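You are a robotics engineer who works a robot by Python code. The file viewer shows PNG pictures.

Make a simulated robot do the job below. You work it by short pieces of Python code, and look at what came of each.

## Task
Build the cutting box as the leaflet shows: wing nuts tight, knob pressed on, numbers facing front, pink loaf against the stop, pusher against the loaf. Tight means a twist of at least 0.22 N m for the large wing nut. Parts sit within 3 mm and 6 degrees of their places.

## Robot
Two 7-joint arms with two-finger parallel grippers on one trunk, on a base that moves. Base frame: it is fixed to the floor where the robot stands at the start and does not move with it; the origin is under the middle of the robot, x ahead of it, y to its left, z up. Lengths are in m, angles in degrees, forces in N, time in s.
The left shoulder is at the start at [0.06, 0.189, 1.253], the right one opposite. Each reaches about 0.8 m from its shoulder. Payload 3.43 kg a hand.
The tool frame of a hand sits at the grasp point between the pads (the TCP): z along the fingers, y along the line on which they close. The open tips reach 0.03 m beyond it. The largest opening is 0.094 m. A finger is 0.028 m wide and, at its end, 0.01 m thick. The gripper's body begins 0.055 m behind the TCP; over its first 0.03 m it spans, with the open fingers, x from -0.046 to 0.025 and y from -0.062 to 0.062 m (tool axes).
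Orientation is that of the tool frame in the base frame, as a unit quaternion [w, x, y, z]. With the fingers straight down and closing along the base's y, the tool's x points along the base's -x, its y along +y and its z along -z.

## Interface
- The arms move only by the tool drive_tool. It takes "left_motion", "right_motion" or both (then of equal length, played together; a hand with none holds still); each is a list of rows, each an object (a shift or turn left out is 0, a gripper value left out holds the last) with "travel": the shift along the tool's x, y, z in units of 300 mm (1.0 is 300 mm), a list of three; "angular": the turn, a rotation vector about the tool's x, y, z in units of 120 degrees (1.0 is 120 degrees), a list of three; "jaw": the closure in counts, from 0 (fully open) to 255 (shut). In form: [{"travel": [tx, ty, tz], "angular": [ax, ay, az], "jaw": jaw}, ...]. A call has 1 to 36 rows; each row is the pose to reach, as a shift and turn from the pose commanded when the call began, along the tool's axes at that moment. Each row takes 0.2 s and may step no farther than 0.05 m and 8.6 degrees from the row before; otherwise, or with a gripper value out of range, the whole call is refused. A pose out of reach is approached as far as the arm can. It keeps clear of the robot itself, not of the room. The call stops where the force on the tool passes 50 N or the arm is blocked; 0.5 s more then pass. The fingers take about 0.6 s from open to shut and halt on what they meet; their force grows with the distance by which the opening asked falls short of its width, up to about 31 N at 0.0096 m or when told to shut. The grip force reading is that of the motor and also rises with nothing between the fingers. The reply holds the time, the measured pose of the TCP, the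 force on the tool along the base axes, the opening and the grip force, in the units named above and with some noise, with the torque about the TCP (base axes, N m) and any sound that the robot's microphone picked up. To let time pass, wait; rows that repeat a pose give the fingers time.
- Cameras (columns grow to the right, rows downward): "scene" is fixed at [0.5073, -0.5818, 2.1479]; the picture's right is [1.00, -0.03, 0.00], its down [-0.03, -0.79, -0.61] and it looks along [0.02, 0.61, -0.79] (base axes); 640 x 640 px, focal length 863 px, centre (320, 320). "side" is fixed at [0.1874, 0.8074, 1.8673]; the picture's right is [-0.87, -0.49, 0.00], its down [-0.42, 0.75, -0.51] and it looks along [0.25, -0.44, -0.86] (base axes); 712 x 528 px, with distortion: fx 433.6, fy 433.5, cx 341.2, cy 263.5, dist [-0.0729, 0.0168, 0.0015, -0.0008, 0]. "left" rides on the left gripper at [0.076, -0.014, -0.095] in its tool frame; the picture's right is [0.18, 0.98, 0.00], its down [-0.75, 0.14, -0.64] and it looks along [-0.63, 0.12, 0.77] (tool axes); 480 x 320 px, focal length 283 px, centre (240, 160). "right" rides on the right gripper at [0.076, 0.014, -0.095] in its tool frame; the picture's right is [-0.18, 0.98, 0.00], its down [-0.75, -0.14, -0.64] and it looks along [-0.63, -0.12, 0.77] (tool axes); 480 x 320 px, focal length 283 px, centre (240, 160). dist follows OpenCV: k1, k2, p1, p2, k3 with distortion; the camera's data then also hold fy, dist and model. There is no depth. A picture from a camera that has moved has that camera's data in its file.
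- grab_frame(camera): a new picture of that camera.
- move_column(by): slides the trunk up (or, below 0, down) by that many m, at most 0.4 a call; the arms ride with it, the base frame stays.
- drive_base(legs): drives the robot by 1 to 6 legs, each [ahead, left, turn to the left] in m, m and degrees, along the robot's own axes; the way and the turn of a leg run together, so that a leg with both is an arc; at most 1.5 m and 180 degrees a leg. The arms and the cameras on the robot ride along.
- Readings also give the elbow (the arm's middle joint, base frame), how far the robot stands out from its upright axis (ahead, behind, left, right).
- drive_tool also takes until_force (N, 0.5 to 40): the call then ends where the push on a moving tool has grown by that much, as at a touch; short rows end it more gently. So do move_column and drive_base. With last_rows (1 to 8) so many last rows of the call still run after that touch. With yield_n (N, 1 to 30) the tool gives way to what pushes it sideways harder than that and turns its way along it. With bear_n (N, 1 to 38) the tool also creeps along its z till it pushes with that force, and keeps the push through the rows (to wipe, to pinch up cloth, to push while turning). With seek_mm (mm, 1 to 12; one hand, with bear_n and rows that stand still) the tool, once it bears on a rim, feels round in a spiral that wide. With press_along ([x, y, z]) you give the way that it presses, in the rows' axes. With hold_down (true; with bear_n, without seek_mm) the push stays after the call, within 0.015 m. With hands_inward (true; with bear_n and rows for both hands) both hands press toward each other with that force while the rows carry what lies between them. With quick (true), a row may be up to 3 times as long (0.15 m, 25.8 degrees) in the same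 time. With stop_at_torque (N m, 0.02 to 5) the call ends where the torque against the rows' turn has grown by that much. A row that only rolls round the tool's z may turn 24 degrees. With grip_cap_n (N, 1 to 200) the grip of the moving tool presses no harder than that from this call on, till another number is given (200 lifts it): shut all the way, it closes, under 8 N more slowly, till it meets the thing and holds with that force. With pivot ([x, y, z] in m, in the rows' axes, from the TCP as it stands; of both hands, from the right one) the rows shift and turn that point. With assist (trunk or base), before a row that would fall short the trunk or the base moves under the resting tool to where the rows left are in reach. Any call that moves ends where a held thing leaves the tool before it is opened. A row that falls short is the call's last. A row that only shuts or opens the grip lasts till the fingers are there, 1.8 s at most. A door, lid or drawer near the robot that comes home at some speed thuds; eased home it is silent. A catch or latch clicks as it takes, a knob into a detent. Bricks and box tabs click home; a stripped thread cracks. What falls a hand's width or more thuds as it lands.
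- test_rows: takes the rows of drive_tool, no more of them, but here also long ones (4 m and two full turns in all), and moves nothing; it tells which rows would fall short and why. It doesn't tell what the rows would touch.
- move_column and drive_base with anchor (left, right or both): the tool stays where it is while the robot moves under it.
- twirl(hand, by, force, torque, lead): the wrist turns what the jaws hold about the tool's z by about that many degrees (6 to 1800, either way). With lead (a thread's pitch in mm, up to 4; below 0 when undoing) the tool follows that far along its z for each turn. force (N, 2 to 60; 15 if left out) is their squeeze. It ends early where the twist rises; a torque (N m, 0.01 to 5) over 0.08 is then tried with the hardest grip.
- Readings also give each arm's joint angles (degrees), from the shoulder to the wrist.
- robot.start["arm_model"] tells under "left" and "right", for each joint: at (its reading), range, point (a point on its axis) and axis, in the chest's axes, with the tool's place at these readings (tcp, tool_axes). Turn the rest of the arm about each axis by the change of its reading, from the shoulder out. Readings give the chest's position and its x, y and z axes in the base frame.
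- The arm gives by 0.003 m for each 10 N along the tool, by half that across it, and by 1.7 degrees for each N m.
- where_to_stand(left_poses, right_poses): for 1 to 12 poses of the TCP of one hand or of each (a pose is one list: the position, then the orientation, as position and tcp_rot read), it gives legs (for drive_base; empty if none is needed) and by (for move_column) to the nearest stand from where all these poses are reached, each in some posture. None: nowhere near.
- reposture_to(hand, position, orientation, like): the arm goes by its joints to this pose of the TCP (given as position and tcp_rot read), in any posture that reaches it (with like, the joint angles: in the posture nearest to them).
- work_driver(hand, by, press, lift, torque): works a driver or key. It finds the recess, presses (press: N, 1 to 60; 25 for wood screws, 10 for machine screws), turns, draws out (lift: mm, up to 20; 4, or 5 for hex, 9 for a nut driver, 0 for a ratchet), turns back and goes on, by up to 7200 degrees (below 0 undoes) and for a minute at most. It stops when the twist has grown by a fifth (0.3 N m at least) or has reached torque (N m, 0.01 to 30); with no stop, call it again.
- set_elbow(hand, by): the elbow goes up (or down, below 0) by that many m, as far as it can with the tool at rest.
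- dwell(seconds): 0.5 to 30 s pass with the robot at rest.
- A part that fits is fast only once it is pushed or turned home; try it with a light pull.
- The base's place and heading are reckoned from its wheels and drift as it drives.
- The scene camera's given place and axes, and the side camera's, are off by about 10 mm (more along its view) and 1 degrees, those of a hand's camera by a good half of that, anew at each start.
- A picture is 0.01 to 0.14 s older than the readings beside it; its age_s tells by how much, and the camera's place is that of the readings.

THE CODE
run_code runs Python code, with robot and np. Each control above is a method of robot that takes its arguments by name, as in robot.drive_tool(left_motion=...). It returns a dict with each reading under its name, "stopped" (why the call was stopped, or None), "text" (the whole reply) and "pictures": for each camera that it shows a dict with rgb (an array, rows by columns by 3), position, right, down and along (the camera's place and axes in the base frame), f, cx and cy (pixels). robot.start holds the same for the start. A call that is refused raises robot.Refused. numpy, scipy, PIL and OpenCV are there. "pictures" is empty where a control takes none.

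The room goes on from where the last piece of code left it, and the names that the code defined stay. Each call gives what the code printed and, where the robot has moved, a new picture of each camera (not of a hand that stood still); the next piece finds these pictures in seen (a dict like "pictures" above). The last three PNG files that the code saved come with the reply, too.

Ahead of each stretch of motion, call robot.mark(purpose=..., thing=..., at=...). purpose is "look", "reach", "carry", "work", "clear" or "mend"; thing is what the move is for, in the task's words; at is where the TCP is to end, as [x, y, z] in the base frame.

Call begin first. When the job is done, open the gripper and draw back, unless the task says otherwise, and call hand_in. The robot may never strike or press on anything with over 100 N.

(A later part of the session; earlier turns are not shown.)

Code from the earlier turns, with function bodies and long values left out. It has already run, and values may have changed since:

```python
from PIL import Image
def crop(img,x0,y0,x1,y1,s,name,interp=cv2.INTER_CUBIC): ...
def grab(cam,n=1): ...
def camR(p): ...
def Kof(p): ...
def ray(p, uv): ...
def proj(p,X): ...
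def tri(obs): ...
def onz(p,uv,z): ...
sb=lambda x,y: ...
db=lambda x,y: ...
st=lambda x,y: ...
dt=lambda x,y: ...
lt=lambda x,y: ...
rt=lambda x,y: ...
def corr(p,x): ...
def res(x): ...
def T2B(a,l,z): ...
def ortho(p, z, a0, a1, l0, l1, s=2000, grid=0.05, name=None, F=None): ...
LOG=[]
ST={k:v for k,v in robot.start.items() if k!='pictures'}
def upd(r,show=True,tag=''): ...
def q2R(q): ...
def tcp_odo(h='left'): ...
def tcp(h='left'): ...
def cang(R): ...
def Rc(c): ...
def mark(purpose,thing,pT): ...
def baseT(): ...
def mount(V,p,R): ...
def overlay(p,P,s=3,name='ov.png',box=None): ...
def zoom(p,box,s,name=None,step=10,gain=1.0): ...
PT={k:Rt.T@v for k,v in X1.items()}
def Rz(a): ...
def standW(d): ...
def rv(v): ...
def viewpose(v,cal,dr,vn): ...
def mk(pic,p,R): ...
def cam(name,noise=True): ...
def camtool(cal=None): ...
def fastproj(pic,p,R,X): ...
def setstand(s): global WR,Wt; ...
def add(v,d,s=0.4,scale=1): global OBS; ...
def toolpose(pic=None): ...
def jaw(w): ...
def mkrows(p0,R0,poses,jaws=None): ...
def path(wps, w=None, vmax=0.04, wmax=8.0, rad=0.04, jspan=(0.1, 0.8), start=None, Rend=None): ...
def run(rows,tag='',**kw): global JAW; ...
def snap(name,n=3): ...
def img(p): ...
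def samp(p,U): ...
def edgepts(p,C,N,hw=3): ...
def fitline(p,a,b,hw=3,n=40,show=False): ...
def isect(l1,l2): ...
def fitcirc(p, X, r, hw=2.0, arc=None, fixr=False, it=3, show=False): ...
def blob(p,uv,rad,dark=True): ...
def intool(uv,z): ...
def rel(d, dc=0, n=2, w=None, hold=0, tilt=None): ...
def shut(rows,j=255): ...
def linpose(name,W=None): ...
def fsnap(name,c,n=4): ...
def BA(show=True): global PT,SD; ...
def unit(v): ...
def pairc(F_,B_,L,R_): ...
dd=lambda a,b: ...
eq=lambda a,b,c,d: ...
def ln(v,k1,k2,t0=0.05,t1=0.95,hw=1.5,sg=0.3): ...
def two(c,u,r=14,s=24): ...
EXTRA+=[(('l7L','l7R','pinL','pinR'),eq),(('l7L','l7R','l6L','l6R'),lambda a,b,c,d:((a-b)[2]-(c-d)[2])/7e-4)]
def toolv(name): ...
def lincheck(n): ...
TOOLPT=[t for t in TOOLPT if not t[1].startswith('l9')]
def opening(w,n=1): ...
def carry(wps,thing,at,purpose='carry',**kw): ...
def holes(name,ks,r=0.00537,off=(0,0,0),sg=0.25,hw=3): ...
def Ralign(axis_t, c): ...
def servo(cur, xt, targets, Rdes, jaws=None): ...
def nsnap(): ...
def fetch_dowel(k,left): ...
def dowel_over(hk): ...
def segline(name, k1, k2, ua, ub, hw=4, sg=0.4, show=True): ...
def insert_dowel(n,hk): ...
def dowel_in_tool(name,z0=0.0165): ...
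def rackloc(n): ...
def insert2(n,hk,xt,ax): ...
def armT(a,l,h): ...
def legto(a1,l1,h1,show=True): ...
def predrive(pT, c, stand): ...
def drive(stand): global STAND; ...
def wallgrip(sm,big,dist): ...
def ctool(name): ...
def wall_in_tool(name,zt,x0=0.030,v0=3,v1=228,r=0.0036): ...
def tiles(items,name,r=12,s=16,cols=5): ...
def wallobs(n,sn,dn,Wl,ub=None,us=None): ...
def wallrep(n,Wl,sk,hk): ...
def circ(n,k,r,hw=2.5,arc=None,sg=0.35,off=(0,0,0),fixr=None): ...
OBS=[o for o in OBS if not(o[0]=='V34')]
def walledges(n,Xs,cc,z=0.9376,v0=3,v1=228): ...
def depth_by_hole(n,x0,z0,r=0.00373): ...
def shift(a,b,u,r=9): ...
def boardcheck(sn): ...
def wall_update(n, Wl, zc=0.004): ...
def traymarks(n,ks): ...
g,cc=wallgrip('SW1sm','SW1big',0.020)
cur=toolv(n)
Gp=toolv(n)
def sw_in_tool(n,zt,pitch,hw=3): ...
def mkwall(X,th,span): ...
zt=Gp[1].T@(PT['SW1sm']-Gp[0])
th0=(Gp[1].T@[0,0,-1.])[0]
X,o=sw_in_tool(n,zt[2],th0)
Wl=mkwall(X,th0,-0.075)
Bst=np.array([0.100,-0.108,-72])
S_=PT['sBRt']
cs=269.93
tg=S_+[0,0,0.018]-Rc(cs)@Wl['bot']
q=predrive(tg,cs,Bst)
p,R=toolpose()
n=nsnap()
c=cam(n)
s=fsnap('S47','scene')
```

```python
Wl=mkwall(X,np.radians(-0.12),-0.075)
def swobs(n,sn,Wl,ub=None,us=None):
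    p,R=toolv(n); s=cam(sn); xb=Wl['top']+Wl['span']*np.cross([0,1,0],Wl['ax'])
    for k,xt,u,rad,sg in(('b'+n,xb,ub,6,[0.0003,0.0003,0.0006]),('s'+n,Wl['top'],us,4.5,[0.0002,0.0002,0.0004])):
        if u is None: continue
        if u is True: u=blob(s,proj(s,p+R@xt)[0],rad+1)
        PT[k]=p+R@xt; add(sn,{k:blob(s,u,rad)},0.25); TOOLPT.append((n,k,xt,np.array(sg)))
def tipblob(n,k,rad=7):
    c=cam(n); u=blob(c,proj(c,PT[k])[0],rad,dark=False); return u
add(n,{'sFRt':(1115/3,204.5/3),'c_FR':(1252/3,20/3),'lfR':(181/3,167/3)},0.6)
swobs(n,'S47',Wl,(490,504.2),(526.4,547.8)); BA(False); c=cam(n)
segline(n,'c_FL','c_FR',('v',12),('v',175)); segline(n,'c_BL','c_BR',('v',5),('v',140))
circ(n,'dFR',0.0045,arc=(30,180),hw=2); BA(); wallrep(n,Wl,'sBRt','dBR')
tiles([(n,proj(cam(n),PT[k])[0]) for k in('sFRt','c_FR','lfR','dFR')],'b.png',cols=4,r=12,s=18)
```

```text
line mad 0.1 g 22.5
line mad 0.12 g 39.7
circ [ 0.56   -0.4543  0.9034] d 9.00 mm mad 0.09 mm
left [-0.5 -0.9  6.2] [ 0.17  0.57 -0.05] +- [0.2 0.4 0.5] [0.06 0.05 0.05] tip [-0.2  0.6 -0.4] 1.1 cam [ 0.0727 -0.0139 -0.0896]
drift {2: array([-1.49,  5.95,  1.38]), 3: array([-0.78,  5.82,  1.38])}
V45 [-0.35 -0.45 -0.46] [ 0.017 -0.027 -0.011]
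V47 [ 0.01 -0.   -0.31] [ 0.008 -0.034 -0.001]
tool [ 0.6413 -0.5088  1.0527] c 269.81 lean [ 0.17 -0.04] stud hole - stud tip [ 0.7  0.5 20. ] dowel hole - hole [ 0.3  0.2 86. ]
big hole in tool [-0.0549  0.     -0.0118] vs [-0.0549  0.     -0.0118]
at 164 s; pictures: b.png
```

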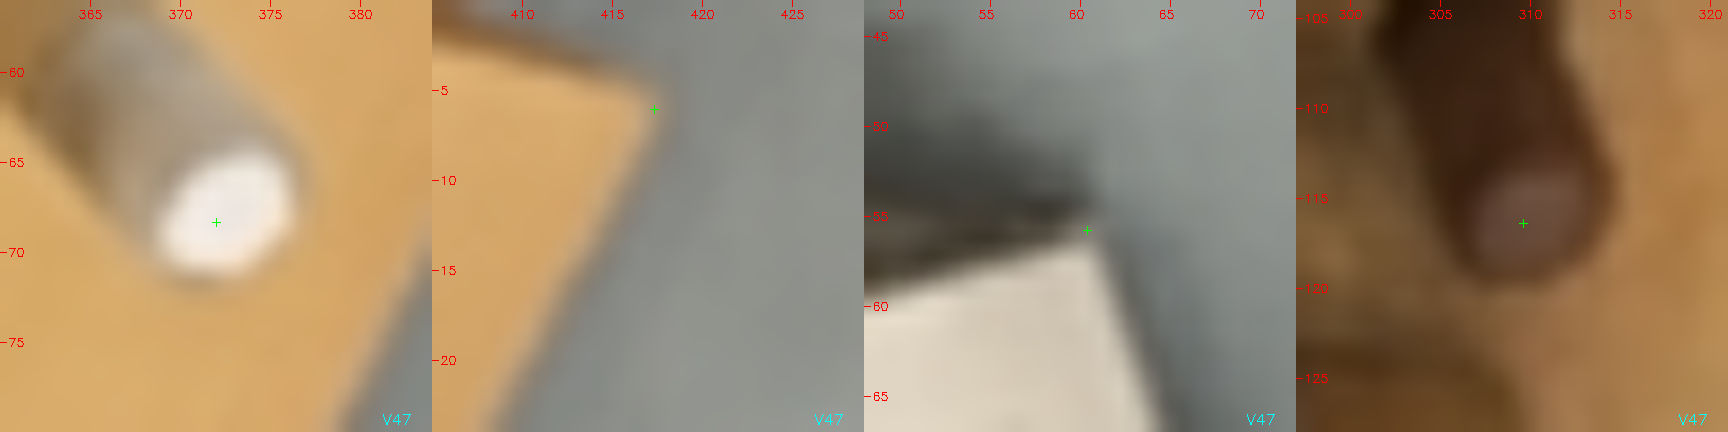

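```python
add(n,{'sFRt':(372.6,67.8),'c_FR':(417.9,5.6),'lfR':(60.6,56.2)},0.35); BA(False); wallrep(n,Wl,'sBRt','dBR')
S_=PT['sBRt']
run(servo(toolv(n),Wl['bot'],[(S_+[0,0,0.003],4),(S_+[0,0,-0.014],6),(np.r_[S_[:2],0.910],10)],Ralign(Wl['ax'],cs)),'wall on stud',until_force=4)
n=nsnap(); c=cam(n); s=fsnap('S48','scene'); print('foot z',toolpose()[0][2]-Wl['bot'][2])
overlay(c,{k:PT[k] for k in PT if k.startswith(('h_','s','c_','pin','d','lf','W')) and 'V' not in k},3,'a.png');
```

```text
tool [ 0.6415 -0.5086  1.0525] c 269.75 lean [ 0.15 -0.03] stud hole - stud tip [ 0.8  0.7 19.7] dowel hole - hole [ 0.4  0.4 85.8]
big hole in tool [-0.0548  0.     -0.0117] vs [-0.0549  0.     -0.0118]
wall on stud | t 167.0 stop: stopped in row 12 (left hand): the force on the tool changed by as much as was asked; the commanded pose now lies on the row's line, as far along as the tool got | T [ 0.6414 -0.5087  1.0215] c 269.84 tilt [ 0.16 -0.04] F [-0.1 -0.3 -1.4] M [-0.02  0.    0.02] w 0.0237 g 30.6 j7 139.2
    ["stopped in row 12 (left hand): the force on the tool changed by as much as was asked; the commanded pose now lies on the row's line, as far along as the tool got"]
    cam-derived [ 0.6411 -0.5097  1.0188] c 269.71 tilt [ 0.08 -0.05] rows 20
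foot z 0.9554616179532478
at 167 s; pictures: scene, left, side, a.png
```

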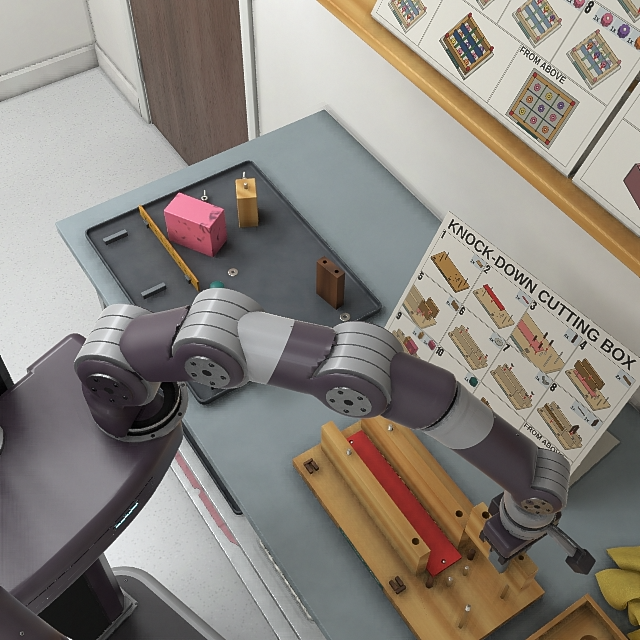

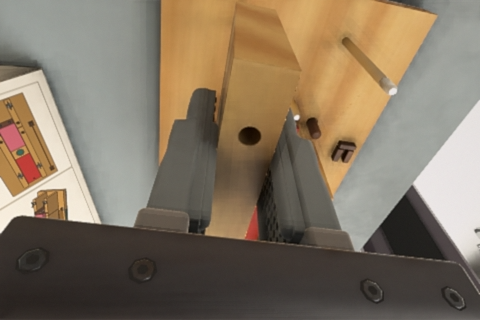

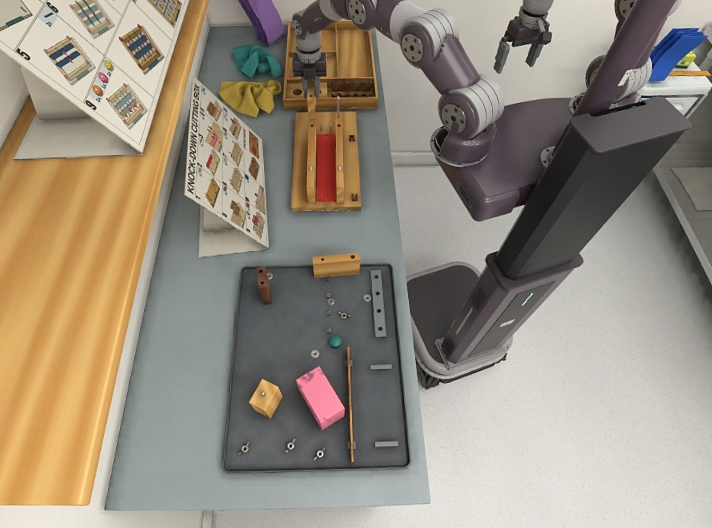

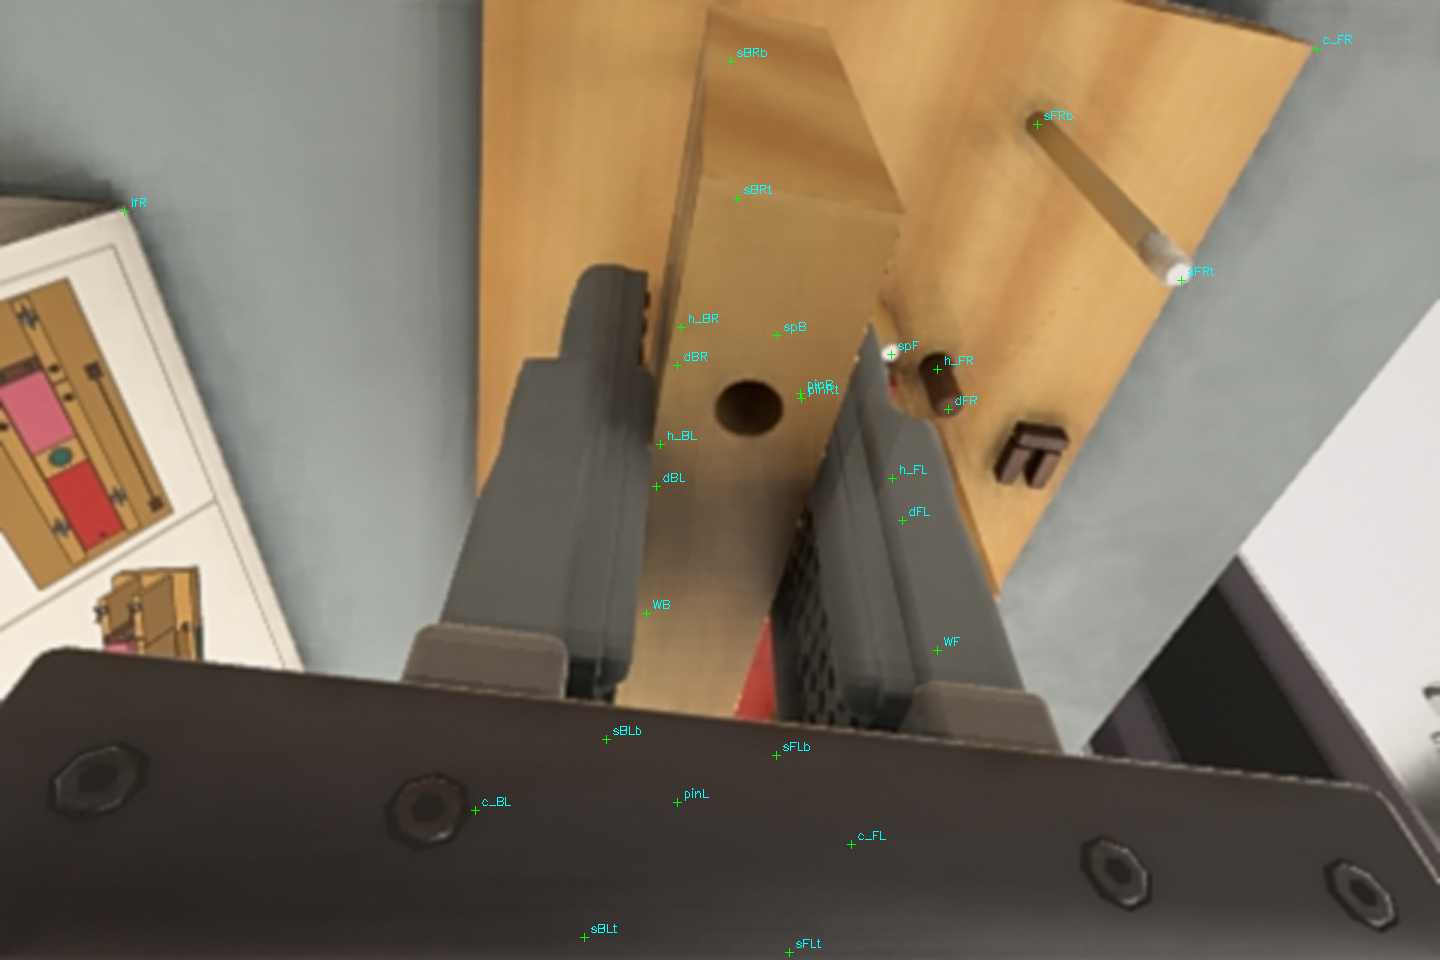

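```python
def corner(n,k,k1,k2,l1=0.04,l2=0.03,hw=3):
    c=cam(n); ls=[]
    for kk,L in((k1,l1),(k2,l2)):
        u=unit(PT[kk]-PT[k]); U=proj(c,[PT[k]+0.003*u,PT[k]+L*u]); ls.append(fitline(c,U[0],U[1],hw))
    return isect(*ls)
add(n,{'sFRt':tipblob(n,'sFRt',8),'spF':tipblob(n,'spF',5)},0.35); print(OBS[-2:])
segline(n,'c_FL','c_FR',('v',20),('v',190)); segline(n,'c_BL','c_BR',('v',5),('v',160))
circ(n,'dFR',0.0045,arc=(30,180),hw=2); swobs(n,'S48',Wl,True,True); BA(); wallrep(n,Wl,'sBRt','dBR')
sw_in_tool(n,Wl['top'][2],0); sw_in_tool('V47',Wl['top'][2],0);
tiles([(n,proj(cam(n),PT[k])[0]) for k in('sFRt','spF')]+[('S48',proj(cam('S48'),PT[k+n])[0]) for k in 'bs'],'b.png',cols=4,r=12,s=18)
```

```text
[('V48', 'sFRt', array([392.8461,  91.5854]), 0.35), ('V48', 'spF', array([296.7342, 117.4537]), 0.35)]
line mad 0.07 g 19.6
line mad 0.11 g 37.3
circ [ 0.5612 -0.4551  0.9034] d 9.00 mm mad 0.00 mm
left [-0.5 -1.   6.3] [ 0.17  0.57 -0.05] +- [0.2 0.3 0.4] [0.06 0.05 0.04] tip [-0.2  0.6 -0.3] 1.2 cam [ 0.0727 -0.0139 -0.0896]
drift {2: array([-1.48,  5.95,  1.38]), 3: array([-0.57,  6.49,  1.36])}
V47 [ 0.21 -0.36 -0.66] [ 0.022 -0.021 -0.016]
V48 [-0.2   0.37  0.83] [-0.023  0.005  0.014]
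tool [ 0.6406 -0.5089  1.0196] c 269.75 lean [0.07 0.05] stud hole - stud tip [ -0.2   0.5 -13.1] dowel hole - hole [-0.5  0.2 53.1]
big hole in tool [-0.0549  0.     -0.0118] vs [-0.0549  0.     -0.0118]
circ [ 0.0198  0.0002 -0.0116] d 7.60 mm mad 0.04 mm
end face x at top, foot [0.0445 0.0448] pitch by picture 0.25, by grasp 0.00
circ [ 0.0198  0.0002 -0.0116] d 7.60 mm mad 0.04 mm
edges y at hole, yaw [[0.0101, -0.1417], [-0.0098, 0.3511], [-0.0095, -0.3739]]
circ [ 0.0198  0.0002 -0.0116] d 7.59 mm mad 0.04 mm
end face x at top, foot [0.0447 0.0448] pitch by picture 0.10, by grasp 0.00
circ [ 0.0198  0.0002 -0.0116] d 7.60 mm mad 0.04 mm
edges y at hole, yaw [[0.0101, -0.0713], [-0.0098, 0.3703], [-0.0094, -0.275]]
at 167 s; pictures: b.png
```

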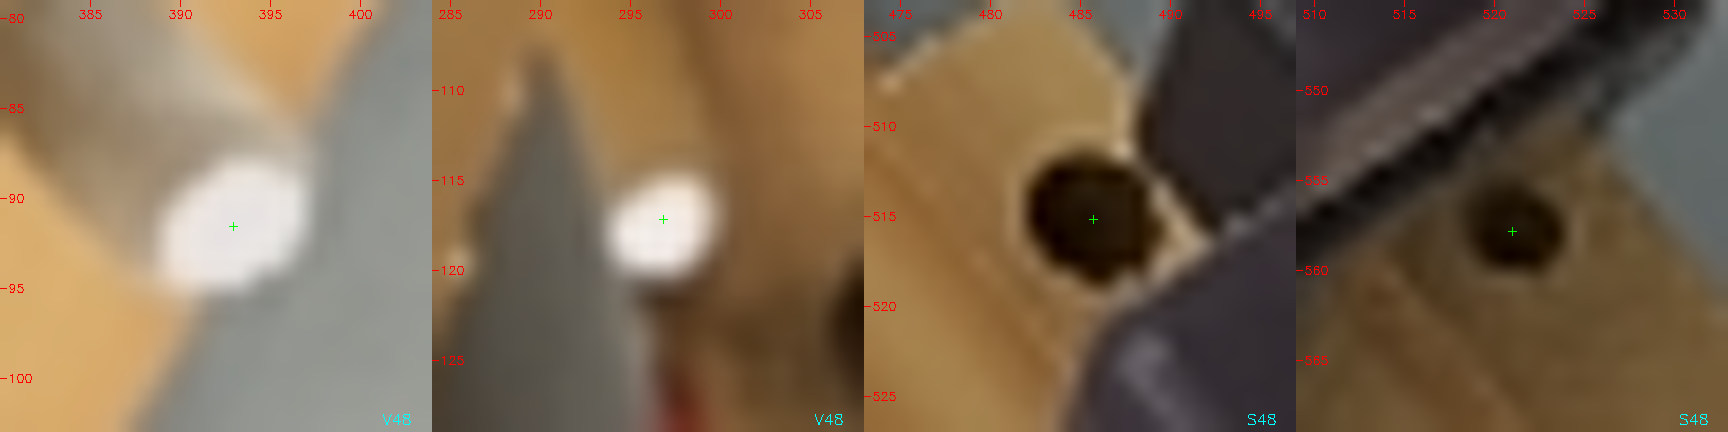

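```python
def steps(ds,dc=0,cur=None):
    p0,R0=cur or toolpose(); return mkrows(p0,R0,[(p0+np.array(d)*1e-3,Rz(np.radians(dc*min(1,(i+1)/4)))@R0) for i,d in enumerate(ds)])
ds=[(0.3,-0.35,-0.7),(0.55,-0.65,-1.4),(0.8,-0.95,-2.2),(0.8,-0.95,-3.5)]+[(0.5,-0.55,z) for z in np.linspace(-7,-46,9)]
run(steps(ds,0.15),'wall on stud',until_force=8)
n=nsnap(); c=cam(n); s=fsnap('S49','scene'); print('foot z',toolpose()[0][2]-Wl['bot'][2])
```

```text
wall on stud | t 170.6 stop: None | T [ 0.6408 -0.5088  0.9756] c 270.28 tilt [ 0.12 -0.2 ] F [ 0.5 -0.9 -1. ] M [-0.02  0.01  0.02] w 0.0237 g 31.8 j7 139.6
    cam-derived [ 0.64   -0.5097  0.9746] c 270.29 tilt [ 0.03 -0.22] rows 13
foot z 0.9112424571344203
at 171 s; pictures: scene, left, side
```

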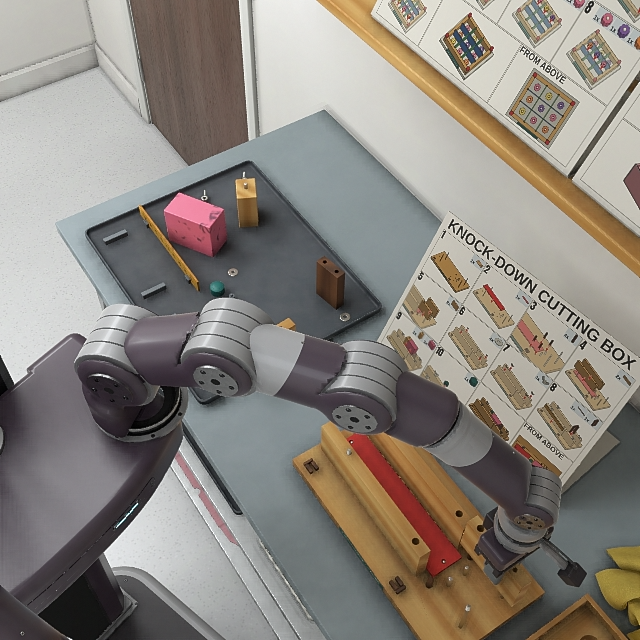

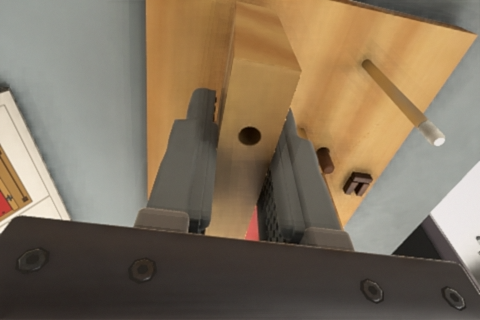

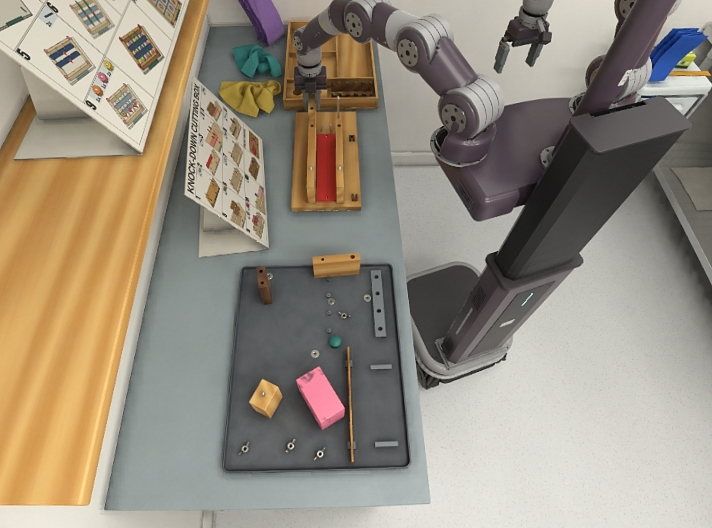

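```python
run(rel([0.0002,0,-0.033],-0.2,9),'seat wall',until_force=10)
n=nsnap(); print('foot z',toolpose()[0][2]-Wl['bot'][2]); s=fsnap('S50','scene'); zoom(s,(380,460,580,640),5,'b.png',step=20);
```

```text
seat wall | t 172.8 stop: None | T [ 0.6412 -0.5087  0.9461] c 269.81 tilt [ 0.16 -0.04] F [-1.  -1.   8.5] M [ 0.07 -0.05  0.02] w 0.0237 g 30.9 j7 139.2
    cam-derived [ 0.6403 -0.5102  0.9454] c 269.83 tilt [ 0.07 -0.06] rows 9
foot z 0.8820470872436449
at 173 s; pictures: scene, left, side, b.png
```

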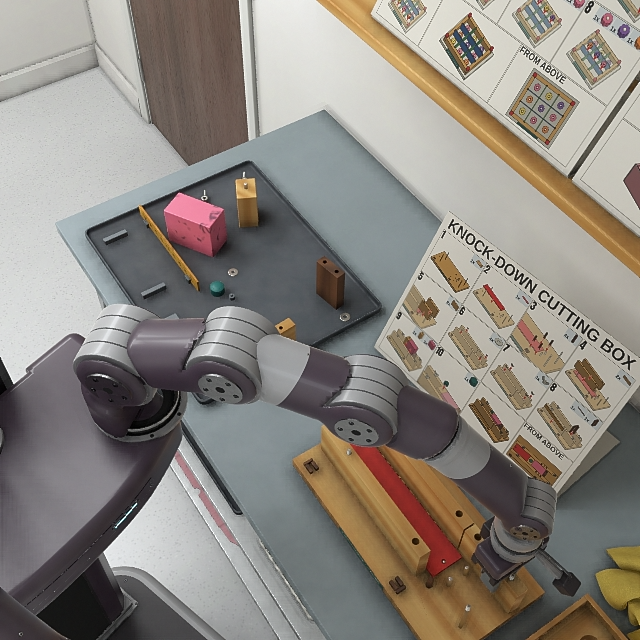

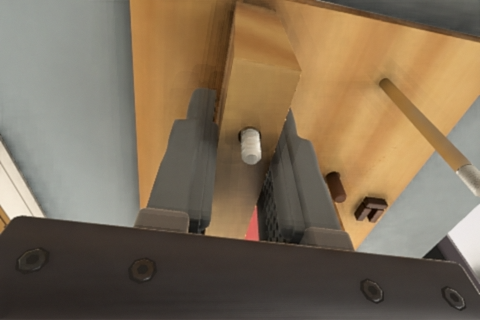

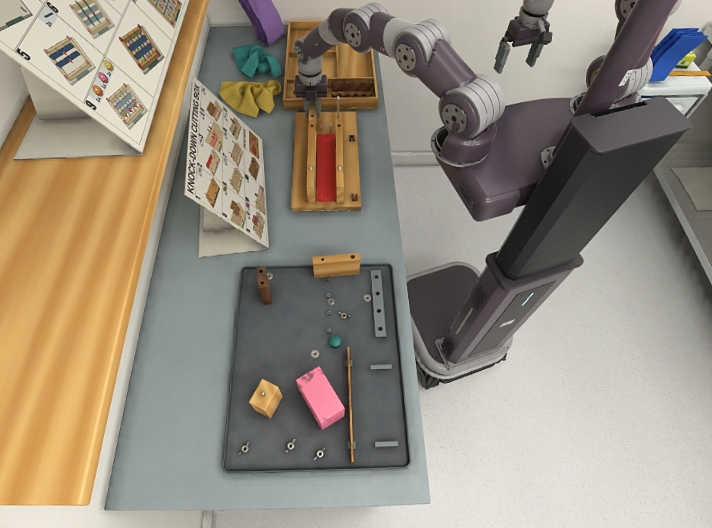

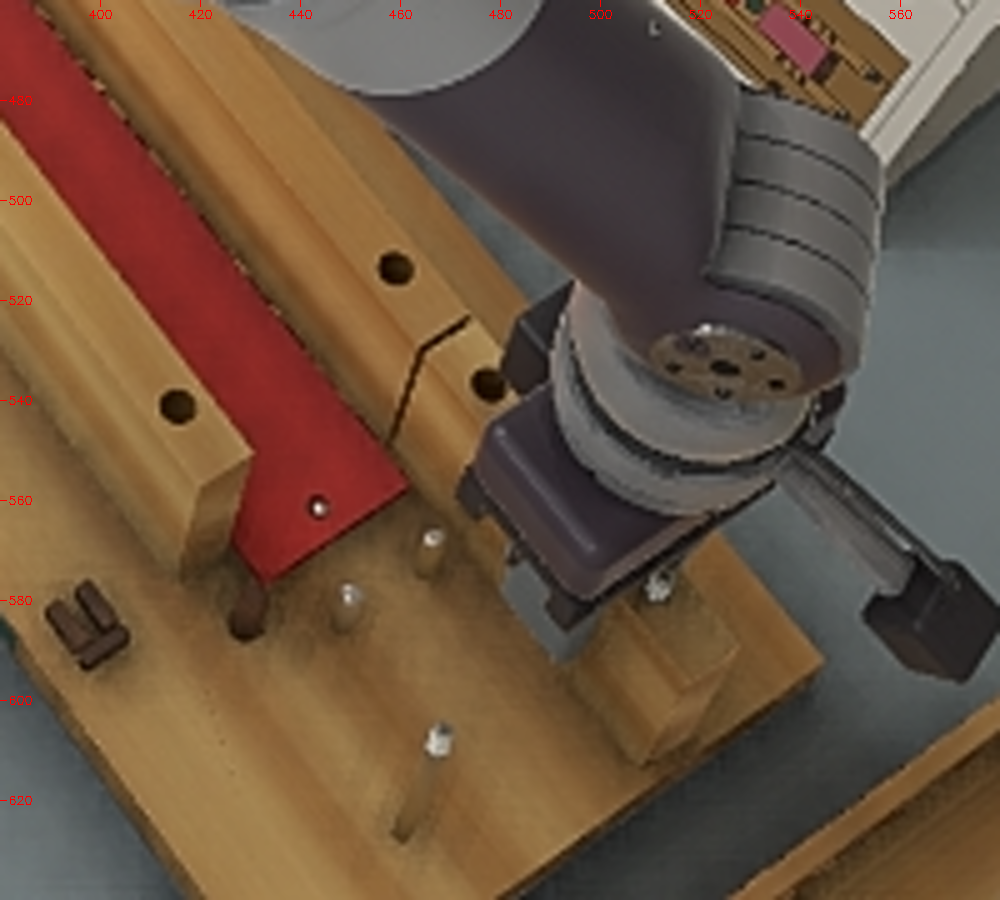

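```python
g,cc=wallgrip('SW2sm','SW2big',0.020); cc+=360; print(g,cc)
p,R=toolpose(); mark('clear','short wall',[p[0],p[1],1.02]); run(opening(0.036),'open')
carry([(p[0],p[1],1.028,None),(g[0],g[1],1.025,cc),(g[0],g[1],0.985,cc)],'short wall',[g[0],g[1],0.927],'reach',rad=0.022)
n=nsnap(); c=cam(n); overlay(c,{k:PT[k] for k in PT if k.startswith(('SW2','w','stop','nut','rdw','rk'))},3,'a.png');
s=fsnap('S51','scene'); boardcheck('S51'); ub=blob(s,(477.5,537),6); print((onz(s,ub,0.9572)-PT['h_BR'])*1e3)
PT['XB']=onz(s,ub,0.9572); add('S51',{'XB':ub},0.2); EXTRA.append((('XB','h_BR'),lambda a,b:((a-b)[2]-0.075)/4e-4))
```

```text
[0.5882 0.0459 0.9381] 364.4077343736607
open | t 174.3 stop: None | T [ 0.6411 -0.5091  0.9461] c 269.81 tilt [0. 0.] F [ 0.3 -0.1  0.3] M [ 0.02 -0.    0.  ] w 0.0358 g 0.2 j7 139.3
    cam-derived [ 0.6402 -0.5105  0.9453] c 269.81 tilt [-0.04  0.02] rows 1
reach short wall | t 179.2 stop: None | T [0.5878 0.0485 0.9791] c 4.72 tilt [ 0.06 -0.25] F [-0.3  1.  -0.5] M [-0.01  0.    0.03] w 0.0358 g 0.0 j7 156.4
    cam-derived [0.5874 0.0478 0.9788] c 4.43 tilt [ 0.06 -0.09] rows 19
board shift px [array([0.15, 0.03, 0.96]), array([-0.  , -0.1 ,  0.98]), array([0.02, 0.01, 0.93]), array([-0.02, -0.05,  0.94])]
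[ 0.2314 -0.785  74.9743]
at 179 s; pictures: scene, left, side, a.png
```

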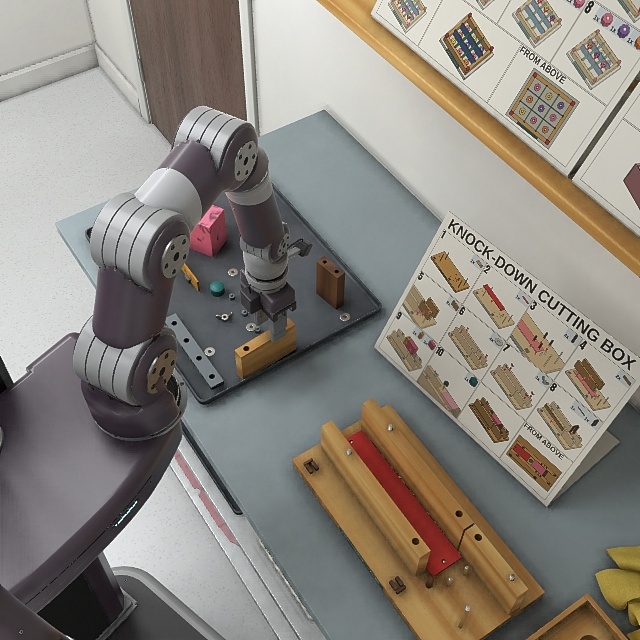

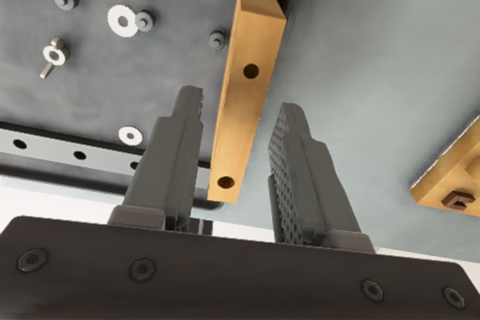

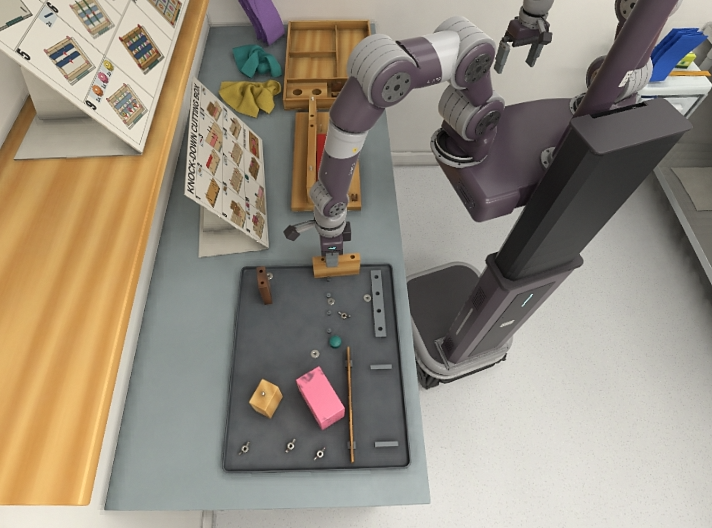

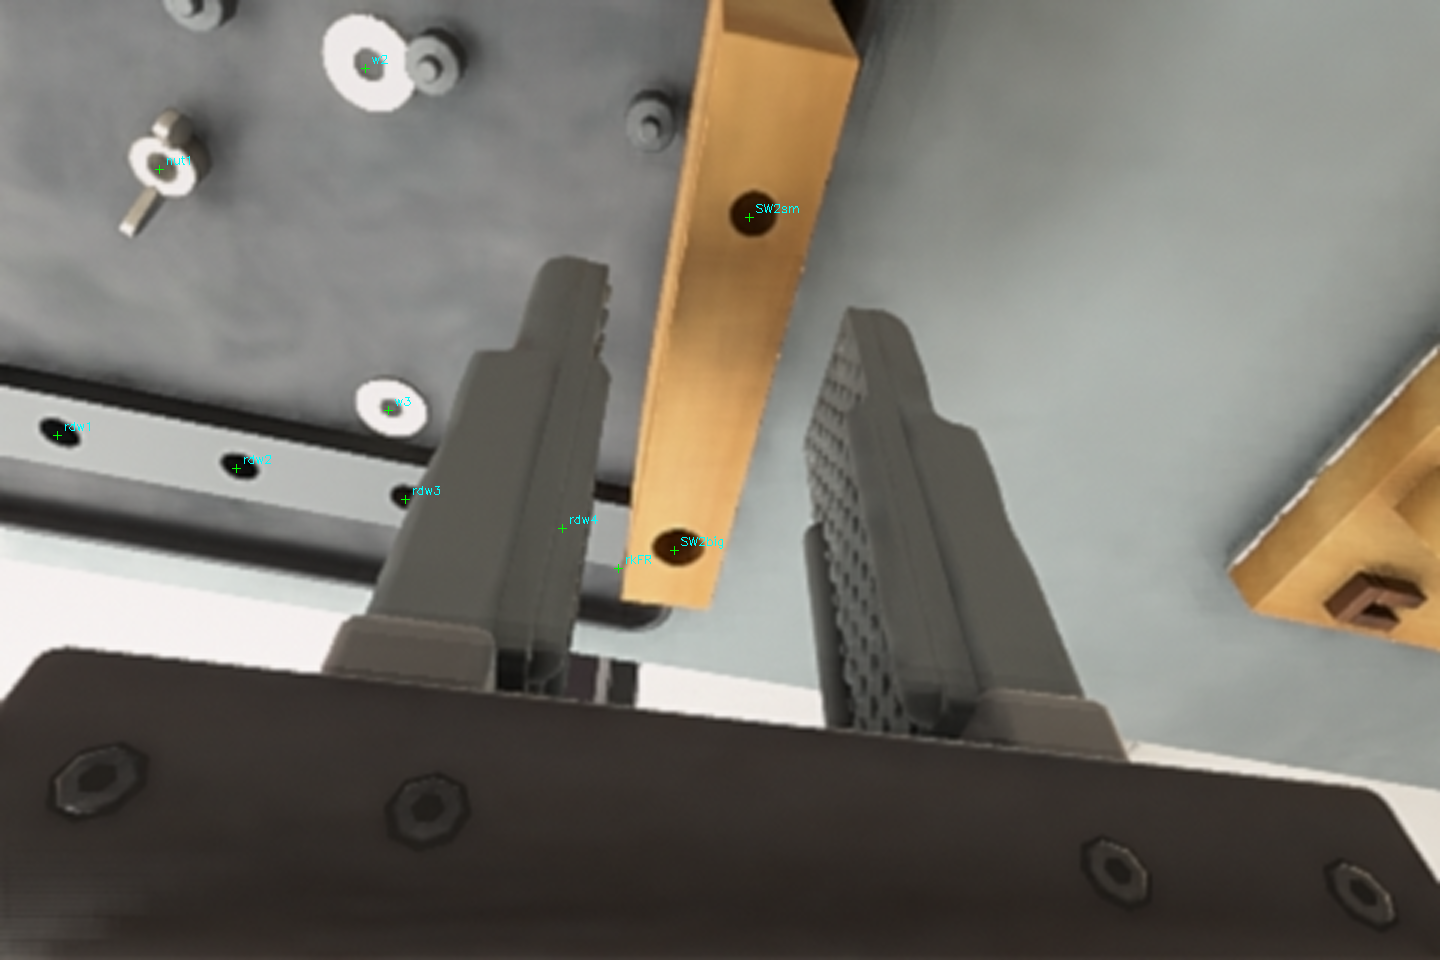

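```python
traymarks(n,['SW2sm','SW2big','w3','rdw1','rdw2','nut1']); circ(n,'w2',0.0098,arc=(-20,200),hw=3); add(n,{'c_FL':(1251/3,609/3)},0.6); BA()
g,cc=wallgrip('SW2sm','SW2big',0.020); cur=toolv(n); print(g,cc,cur[0])
run(servo(cur,[0,0,0],[([g[0],g[1],0.973],2),([g[0],g[1],0.927],9)],Rc(cc)),'down',until_force=8)
n=nsnap(); npre=n; traymarks(n,['SW2sm','w3','nut1']); BA(False); Gp=toolv(n); zt=Gp[1].T@(PT['SW2sm']-Gp[0]); print(zt)
assert LOG[-1][1]['stopped'] is None and abs(zt[1])<0.0025
run([{'travel':[0,0,0],'angular':[0,0,0],'jaw':255}],'grip wall',grip_cap_n=200)
n=nsnap(); th0=(Gp[1].T@[0,0,-1.])[0]; X,o=sw_in_tool(n,zt[2],th0); Wl=mkwall(X,th0,-0.075)
assert 0.022<ST['left_grip_width']<0.026
S_=PT['sFRt']; tg=S_+[0,0,0.012]-Rc(cs)@Wl['bot']; p,R=toolpose(); c0=cang(R)
carry([(p[0],p[1],1.058,None),(tg[0],tg[1]+0.03,1.058,cs-360),(tg[0],tg[1],tg[2],cs-360)],'short wall',tg-[0,0,0.10],rad=0.025)
n=nsnap(); c=cam(n); overlay(c,{k:PT[k] for k in PT if k.startswith(('h_','s','c_','pin','d','lf','W','X')) and 'V' not in k},3,'a.png')
s=fsnap('S54','scene'); zoom(s,(380,460,580,640),5,'b.png',step=20);
```

```text
circ [0.6087 0.0469 0.9381] d 7.40 mm mad 0.02 mm
circ [0.5341 0.0411 0.9381] d 10.85 mm mad 0.08 mm
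circ [0.4975 0.1199 0.8653] d 19.95 mm mad 0.10 mm
circ [0.4713 0.2078 0.8736] d 9.94 mm mad 0.09 mm
circ [0.4715 0.1599 0.8736] d 9.88 mm mad 0.09 mm
circ [0.591  0.1273 0.8652] d 19.60 mm mad 0.07 mm
left [-0.5 -1.   6.3] [ 0.17  0.57 -0.04] +- [0.2 0.3 0.4] [0.05 0.05 0.04] tip [-0.2  0.6 -0.3] 1.2 cam [ 0.0727 -0.0139 -0.0896]
drift {2: array([-1.48,  5.97,  1.38]), 3: array([-0.85,  6.69,  1.37])}
V48 [-0.12  0.18  0.81] [-0.029 -0.001  0.008]
V51 [-0.15  0.38  0.36] [-0.012  0.029 -0.006]
[0.5881 0.0459 0.9382] 4.4884013094630175 [0.5869 0.0484 0.9792]
down | t 181.8 stop: None | T [0.59   0.0455 0.9287] c 4.73 tilt [ 0.06 -0.25] F [-0.3 -0.5 -0.9] M [0.   0.   0.01] w 0.0358 g 0.0 j7 156.7
    cam-derived [0.5891 0.0457 0.926 ] c 4.53 tilt [ 0.05 -0.11] rows 11
circ [0.6089 0.0482 0.9382] d 7.43 mm mad 0.04 mm
circ [0.4981 0.1205 0.8653] d 19.91 mm mad 0.10 mm
[ 0.0193 -0.0007 -0.0113]
grip wall | t 182.4 stop: None | T [0.5901 0.0448 0.929 ] c 4.72 tilt [-0.05 -0.22] F [ 0.1 -0.   0.4] M [ 0.04 -0.03  0.  ] w 0.0237 g 30.8 j7 156.8
    cam-derived [0.5893 0.045  0.9263] c 4.52 tilt [ 0.03 -0.12] rows 1
circ [ 0.0196  0.0001 -0.0113] d 7.51 mm mad 0.04 mm
end face x at top, foot [0.0444 0.0444] pitch by picture -0.02, by grasp -0.01
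circ [ 0.0196  0.0001 -0.0113] d 7.51 mm mad 0.04 mm
edges y at hole, yaw [[0.0099, -0.0985], [-0.0097, -1.4355], [-0.0106, 1.4155]]
carry short wall | t 186.9 stop: None | T [ 0.5615 -0.5092  1.0457] c 269.97 tilt [0. 0.] F [-0.3  0.2 -0.8] M [-0.    0.04  0.  ] w 0.0237 g 30.9 j7 146.7
    cam-derived [ 0.5593 -0.5116  1.0447] c 269.99 tilt [-0.1   0.03] rows 20
at 187 s; pictures: scene, left, side, a.png, b.png
```

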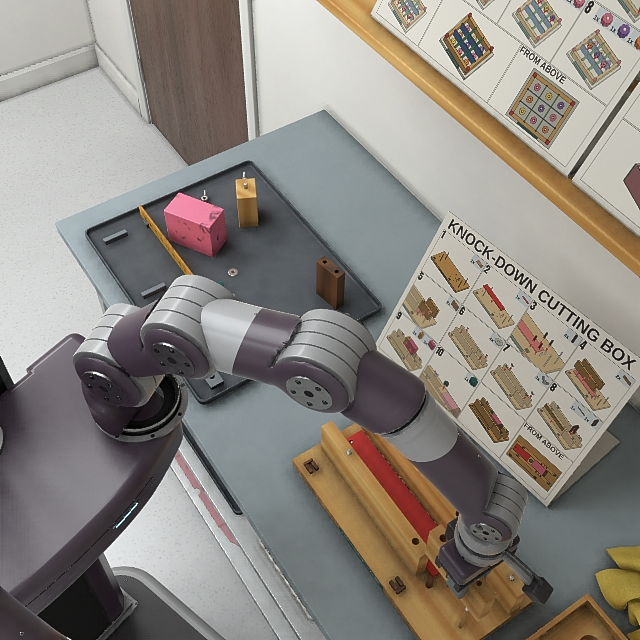

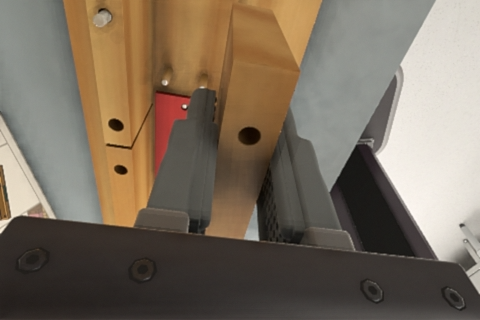

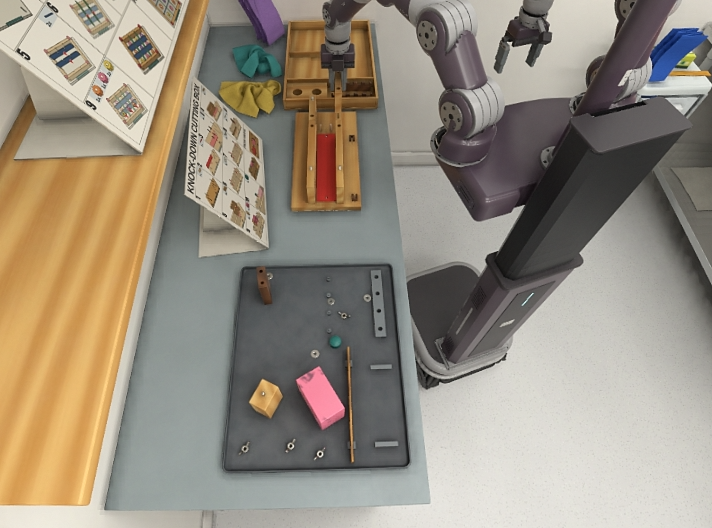

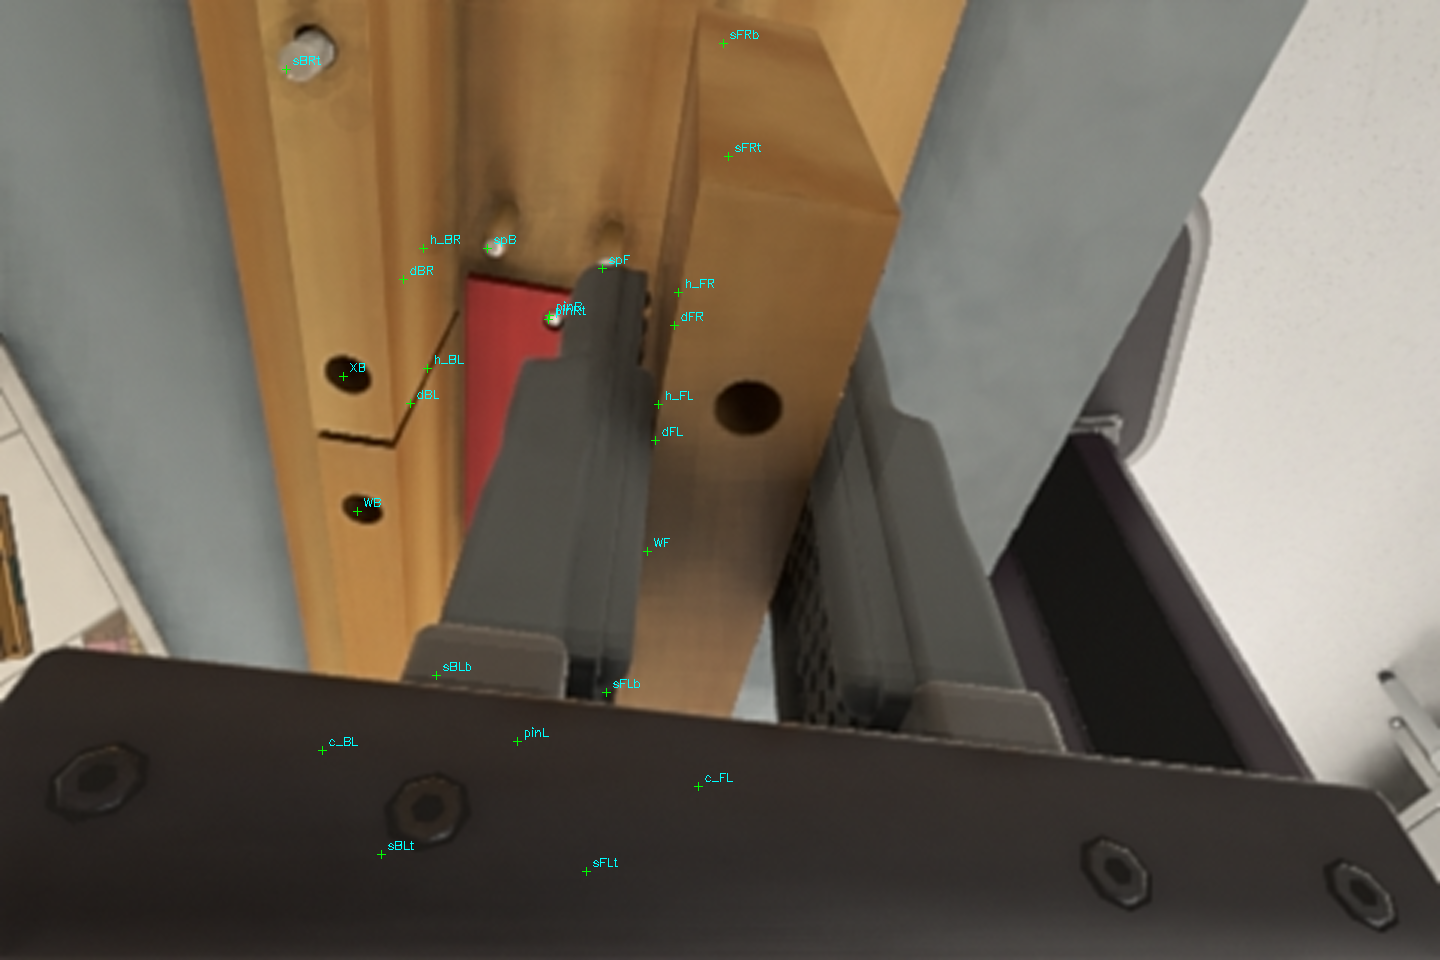

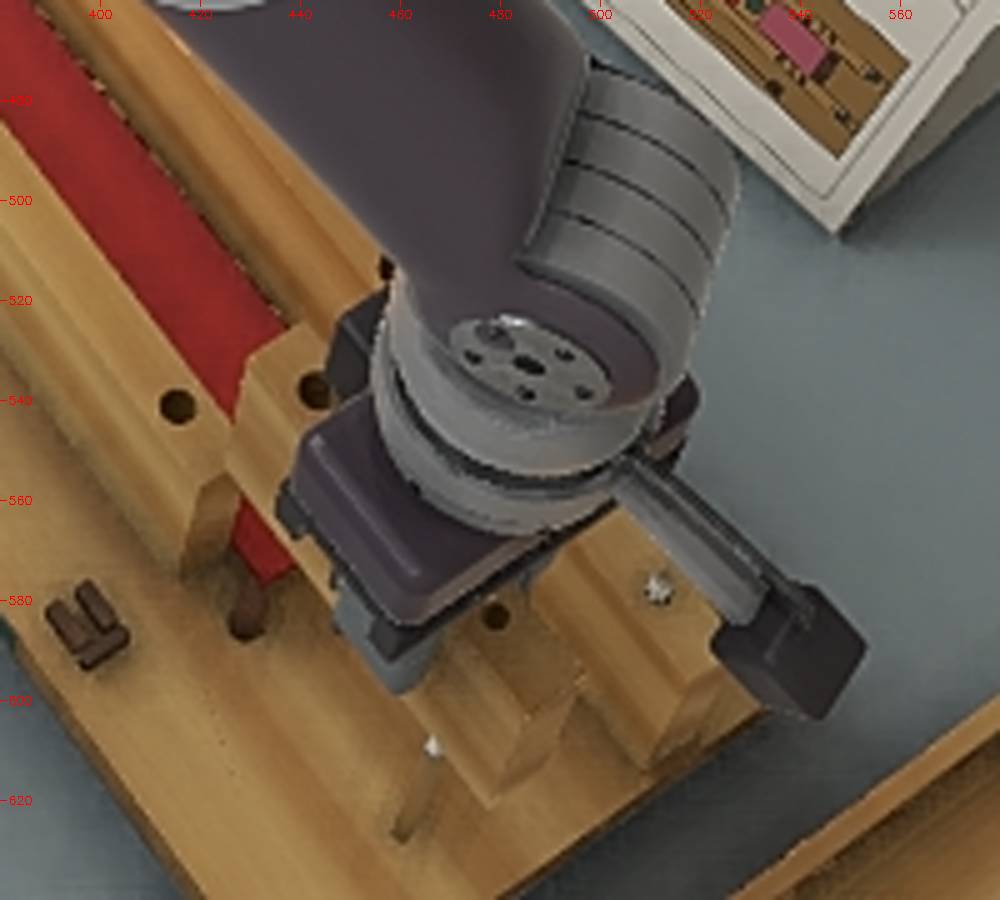

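```python
a=zoom(cam('V48'),(220,0,310,80),10,step=5,gain=2); b=zoom(cam(n),(220,0,310,80),10,step=5,gain=2); Image.fromarray(np.hstack([a,b])).save('a.png')
ct=camtool()
for W_ in (mkwall([0.0198,0.0002,-0.0116],0,-0.075),Wl):
    print([proj(ct,W_[k]+[0.025,y,0])[0].round(1) for k in('top','bot') for y in(-0.01,0.01)])
tiles([(n,proj(cam(n),PT[k])[0]) for k in('sBRt','spB','pinRt')],'b.png',cols=3,r=14,s=18)
```

```text
[array([233.5,  57.5]), array([302.7,  70.7]), array([235.2,   0.9]), array([275.5,   9.7])]
[array([233. ,  57.6]), array([301.9,  70.8]), array([234.9,   1.2]), array([275.1,   9.9])]
at 187 s; pictures: a.png, b.png
```

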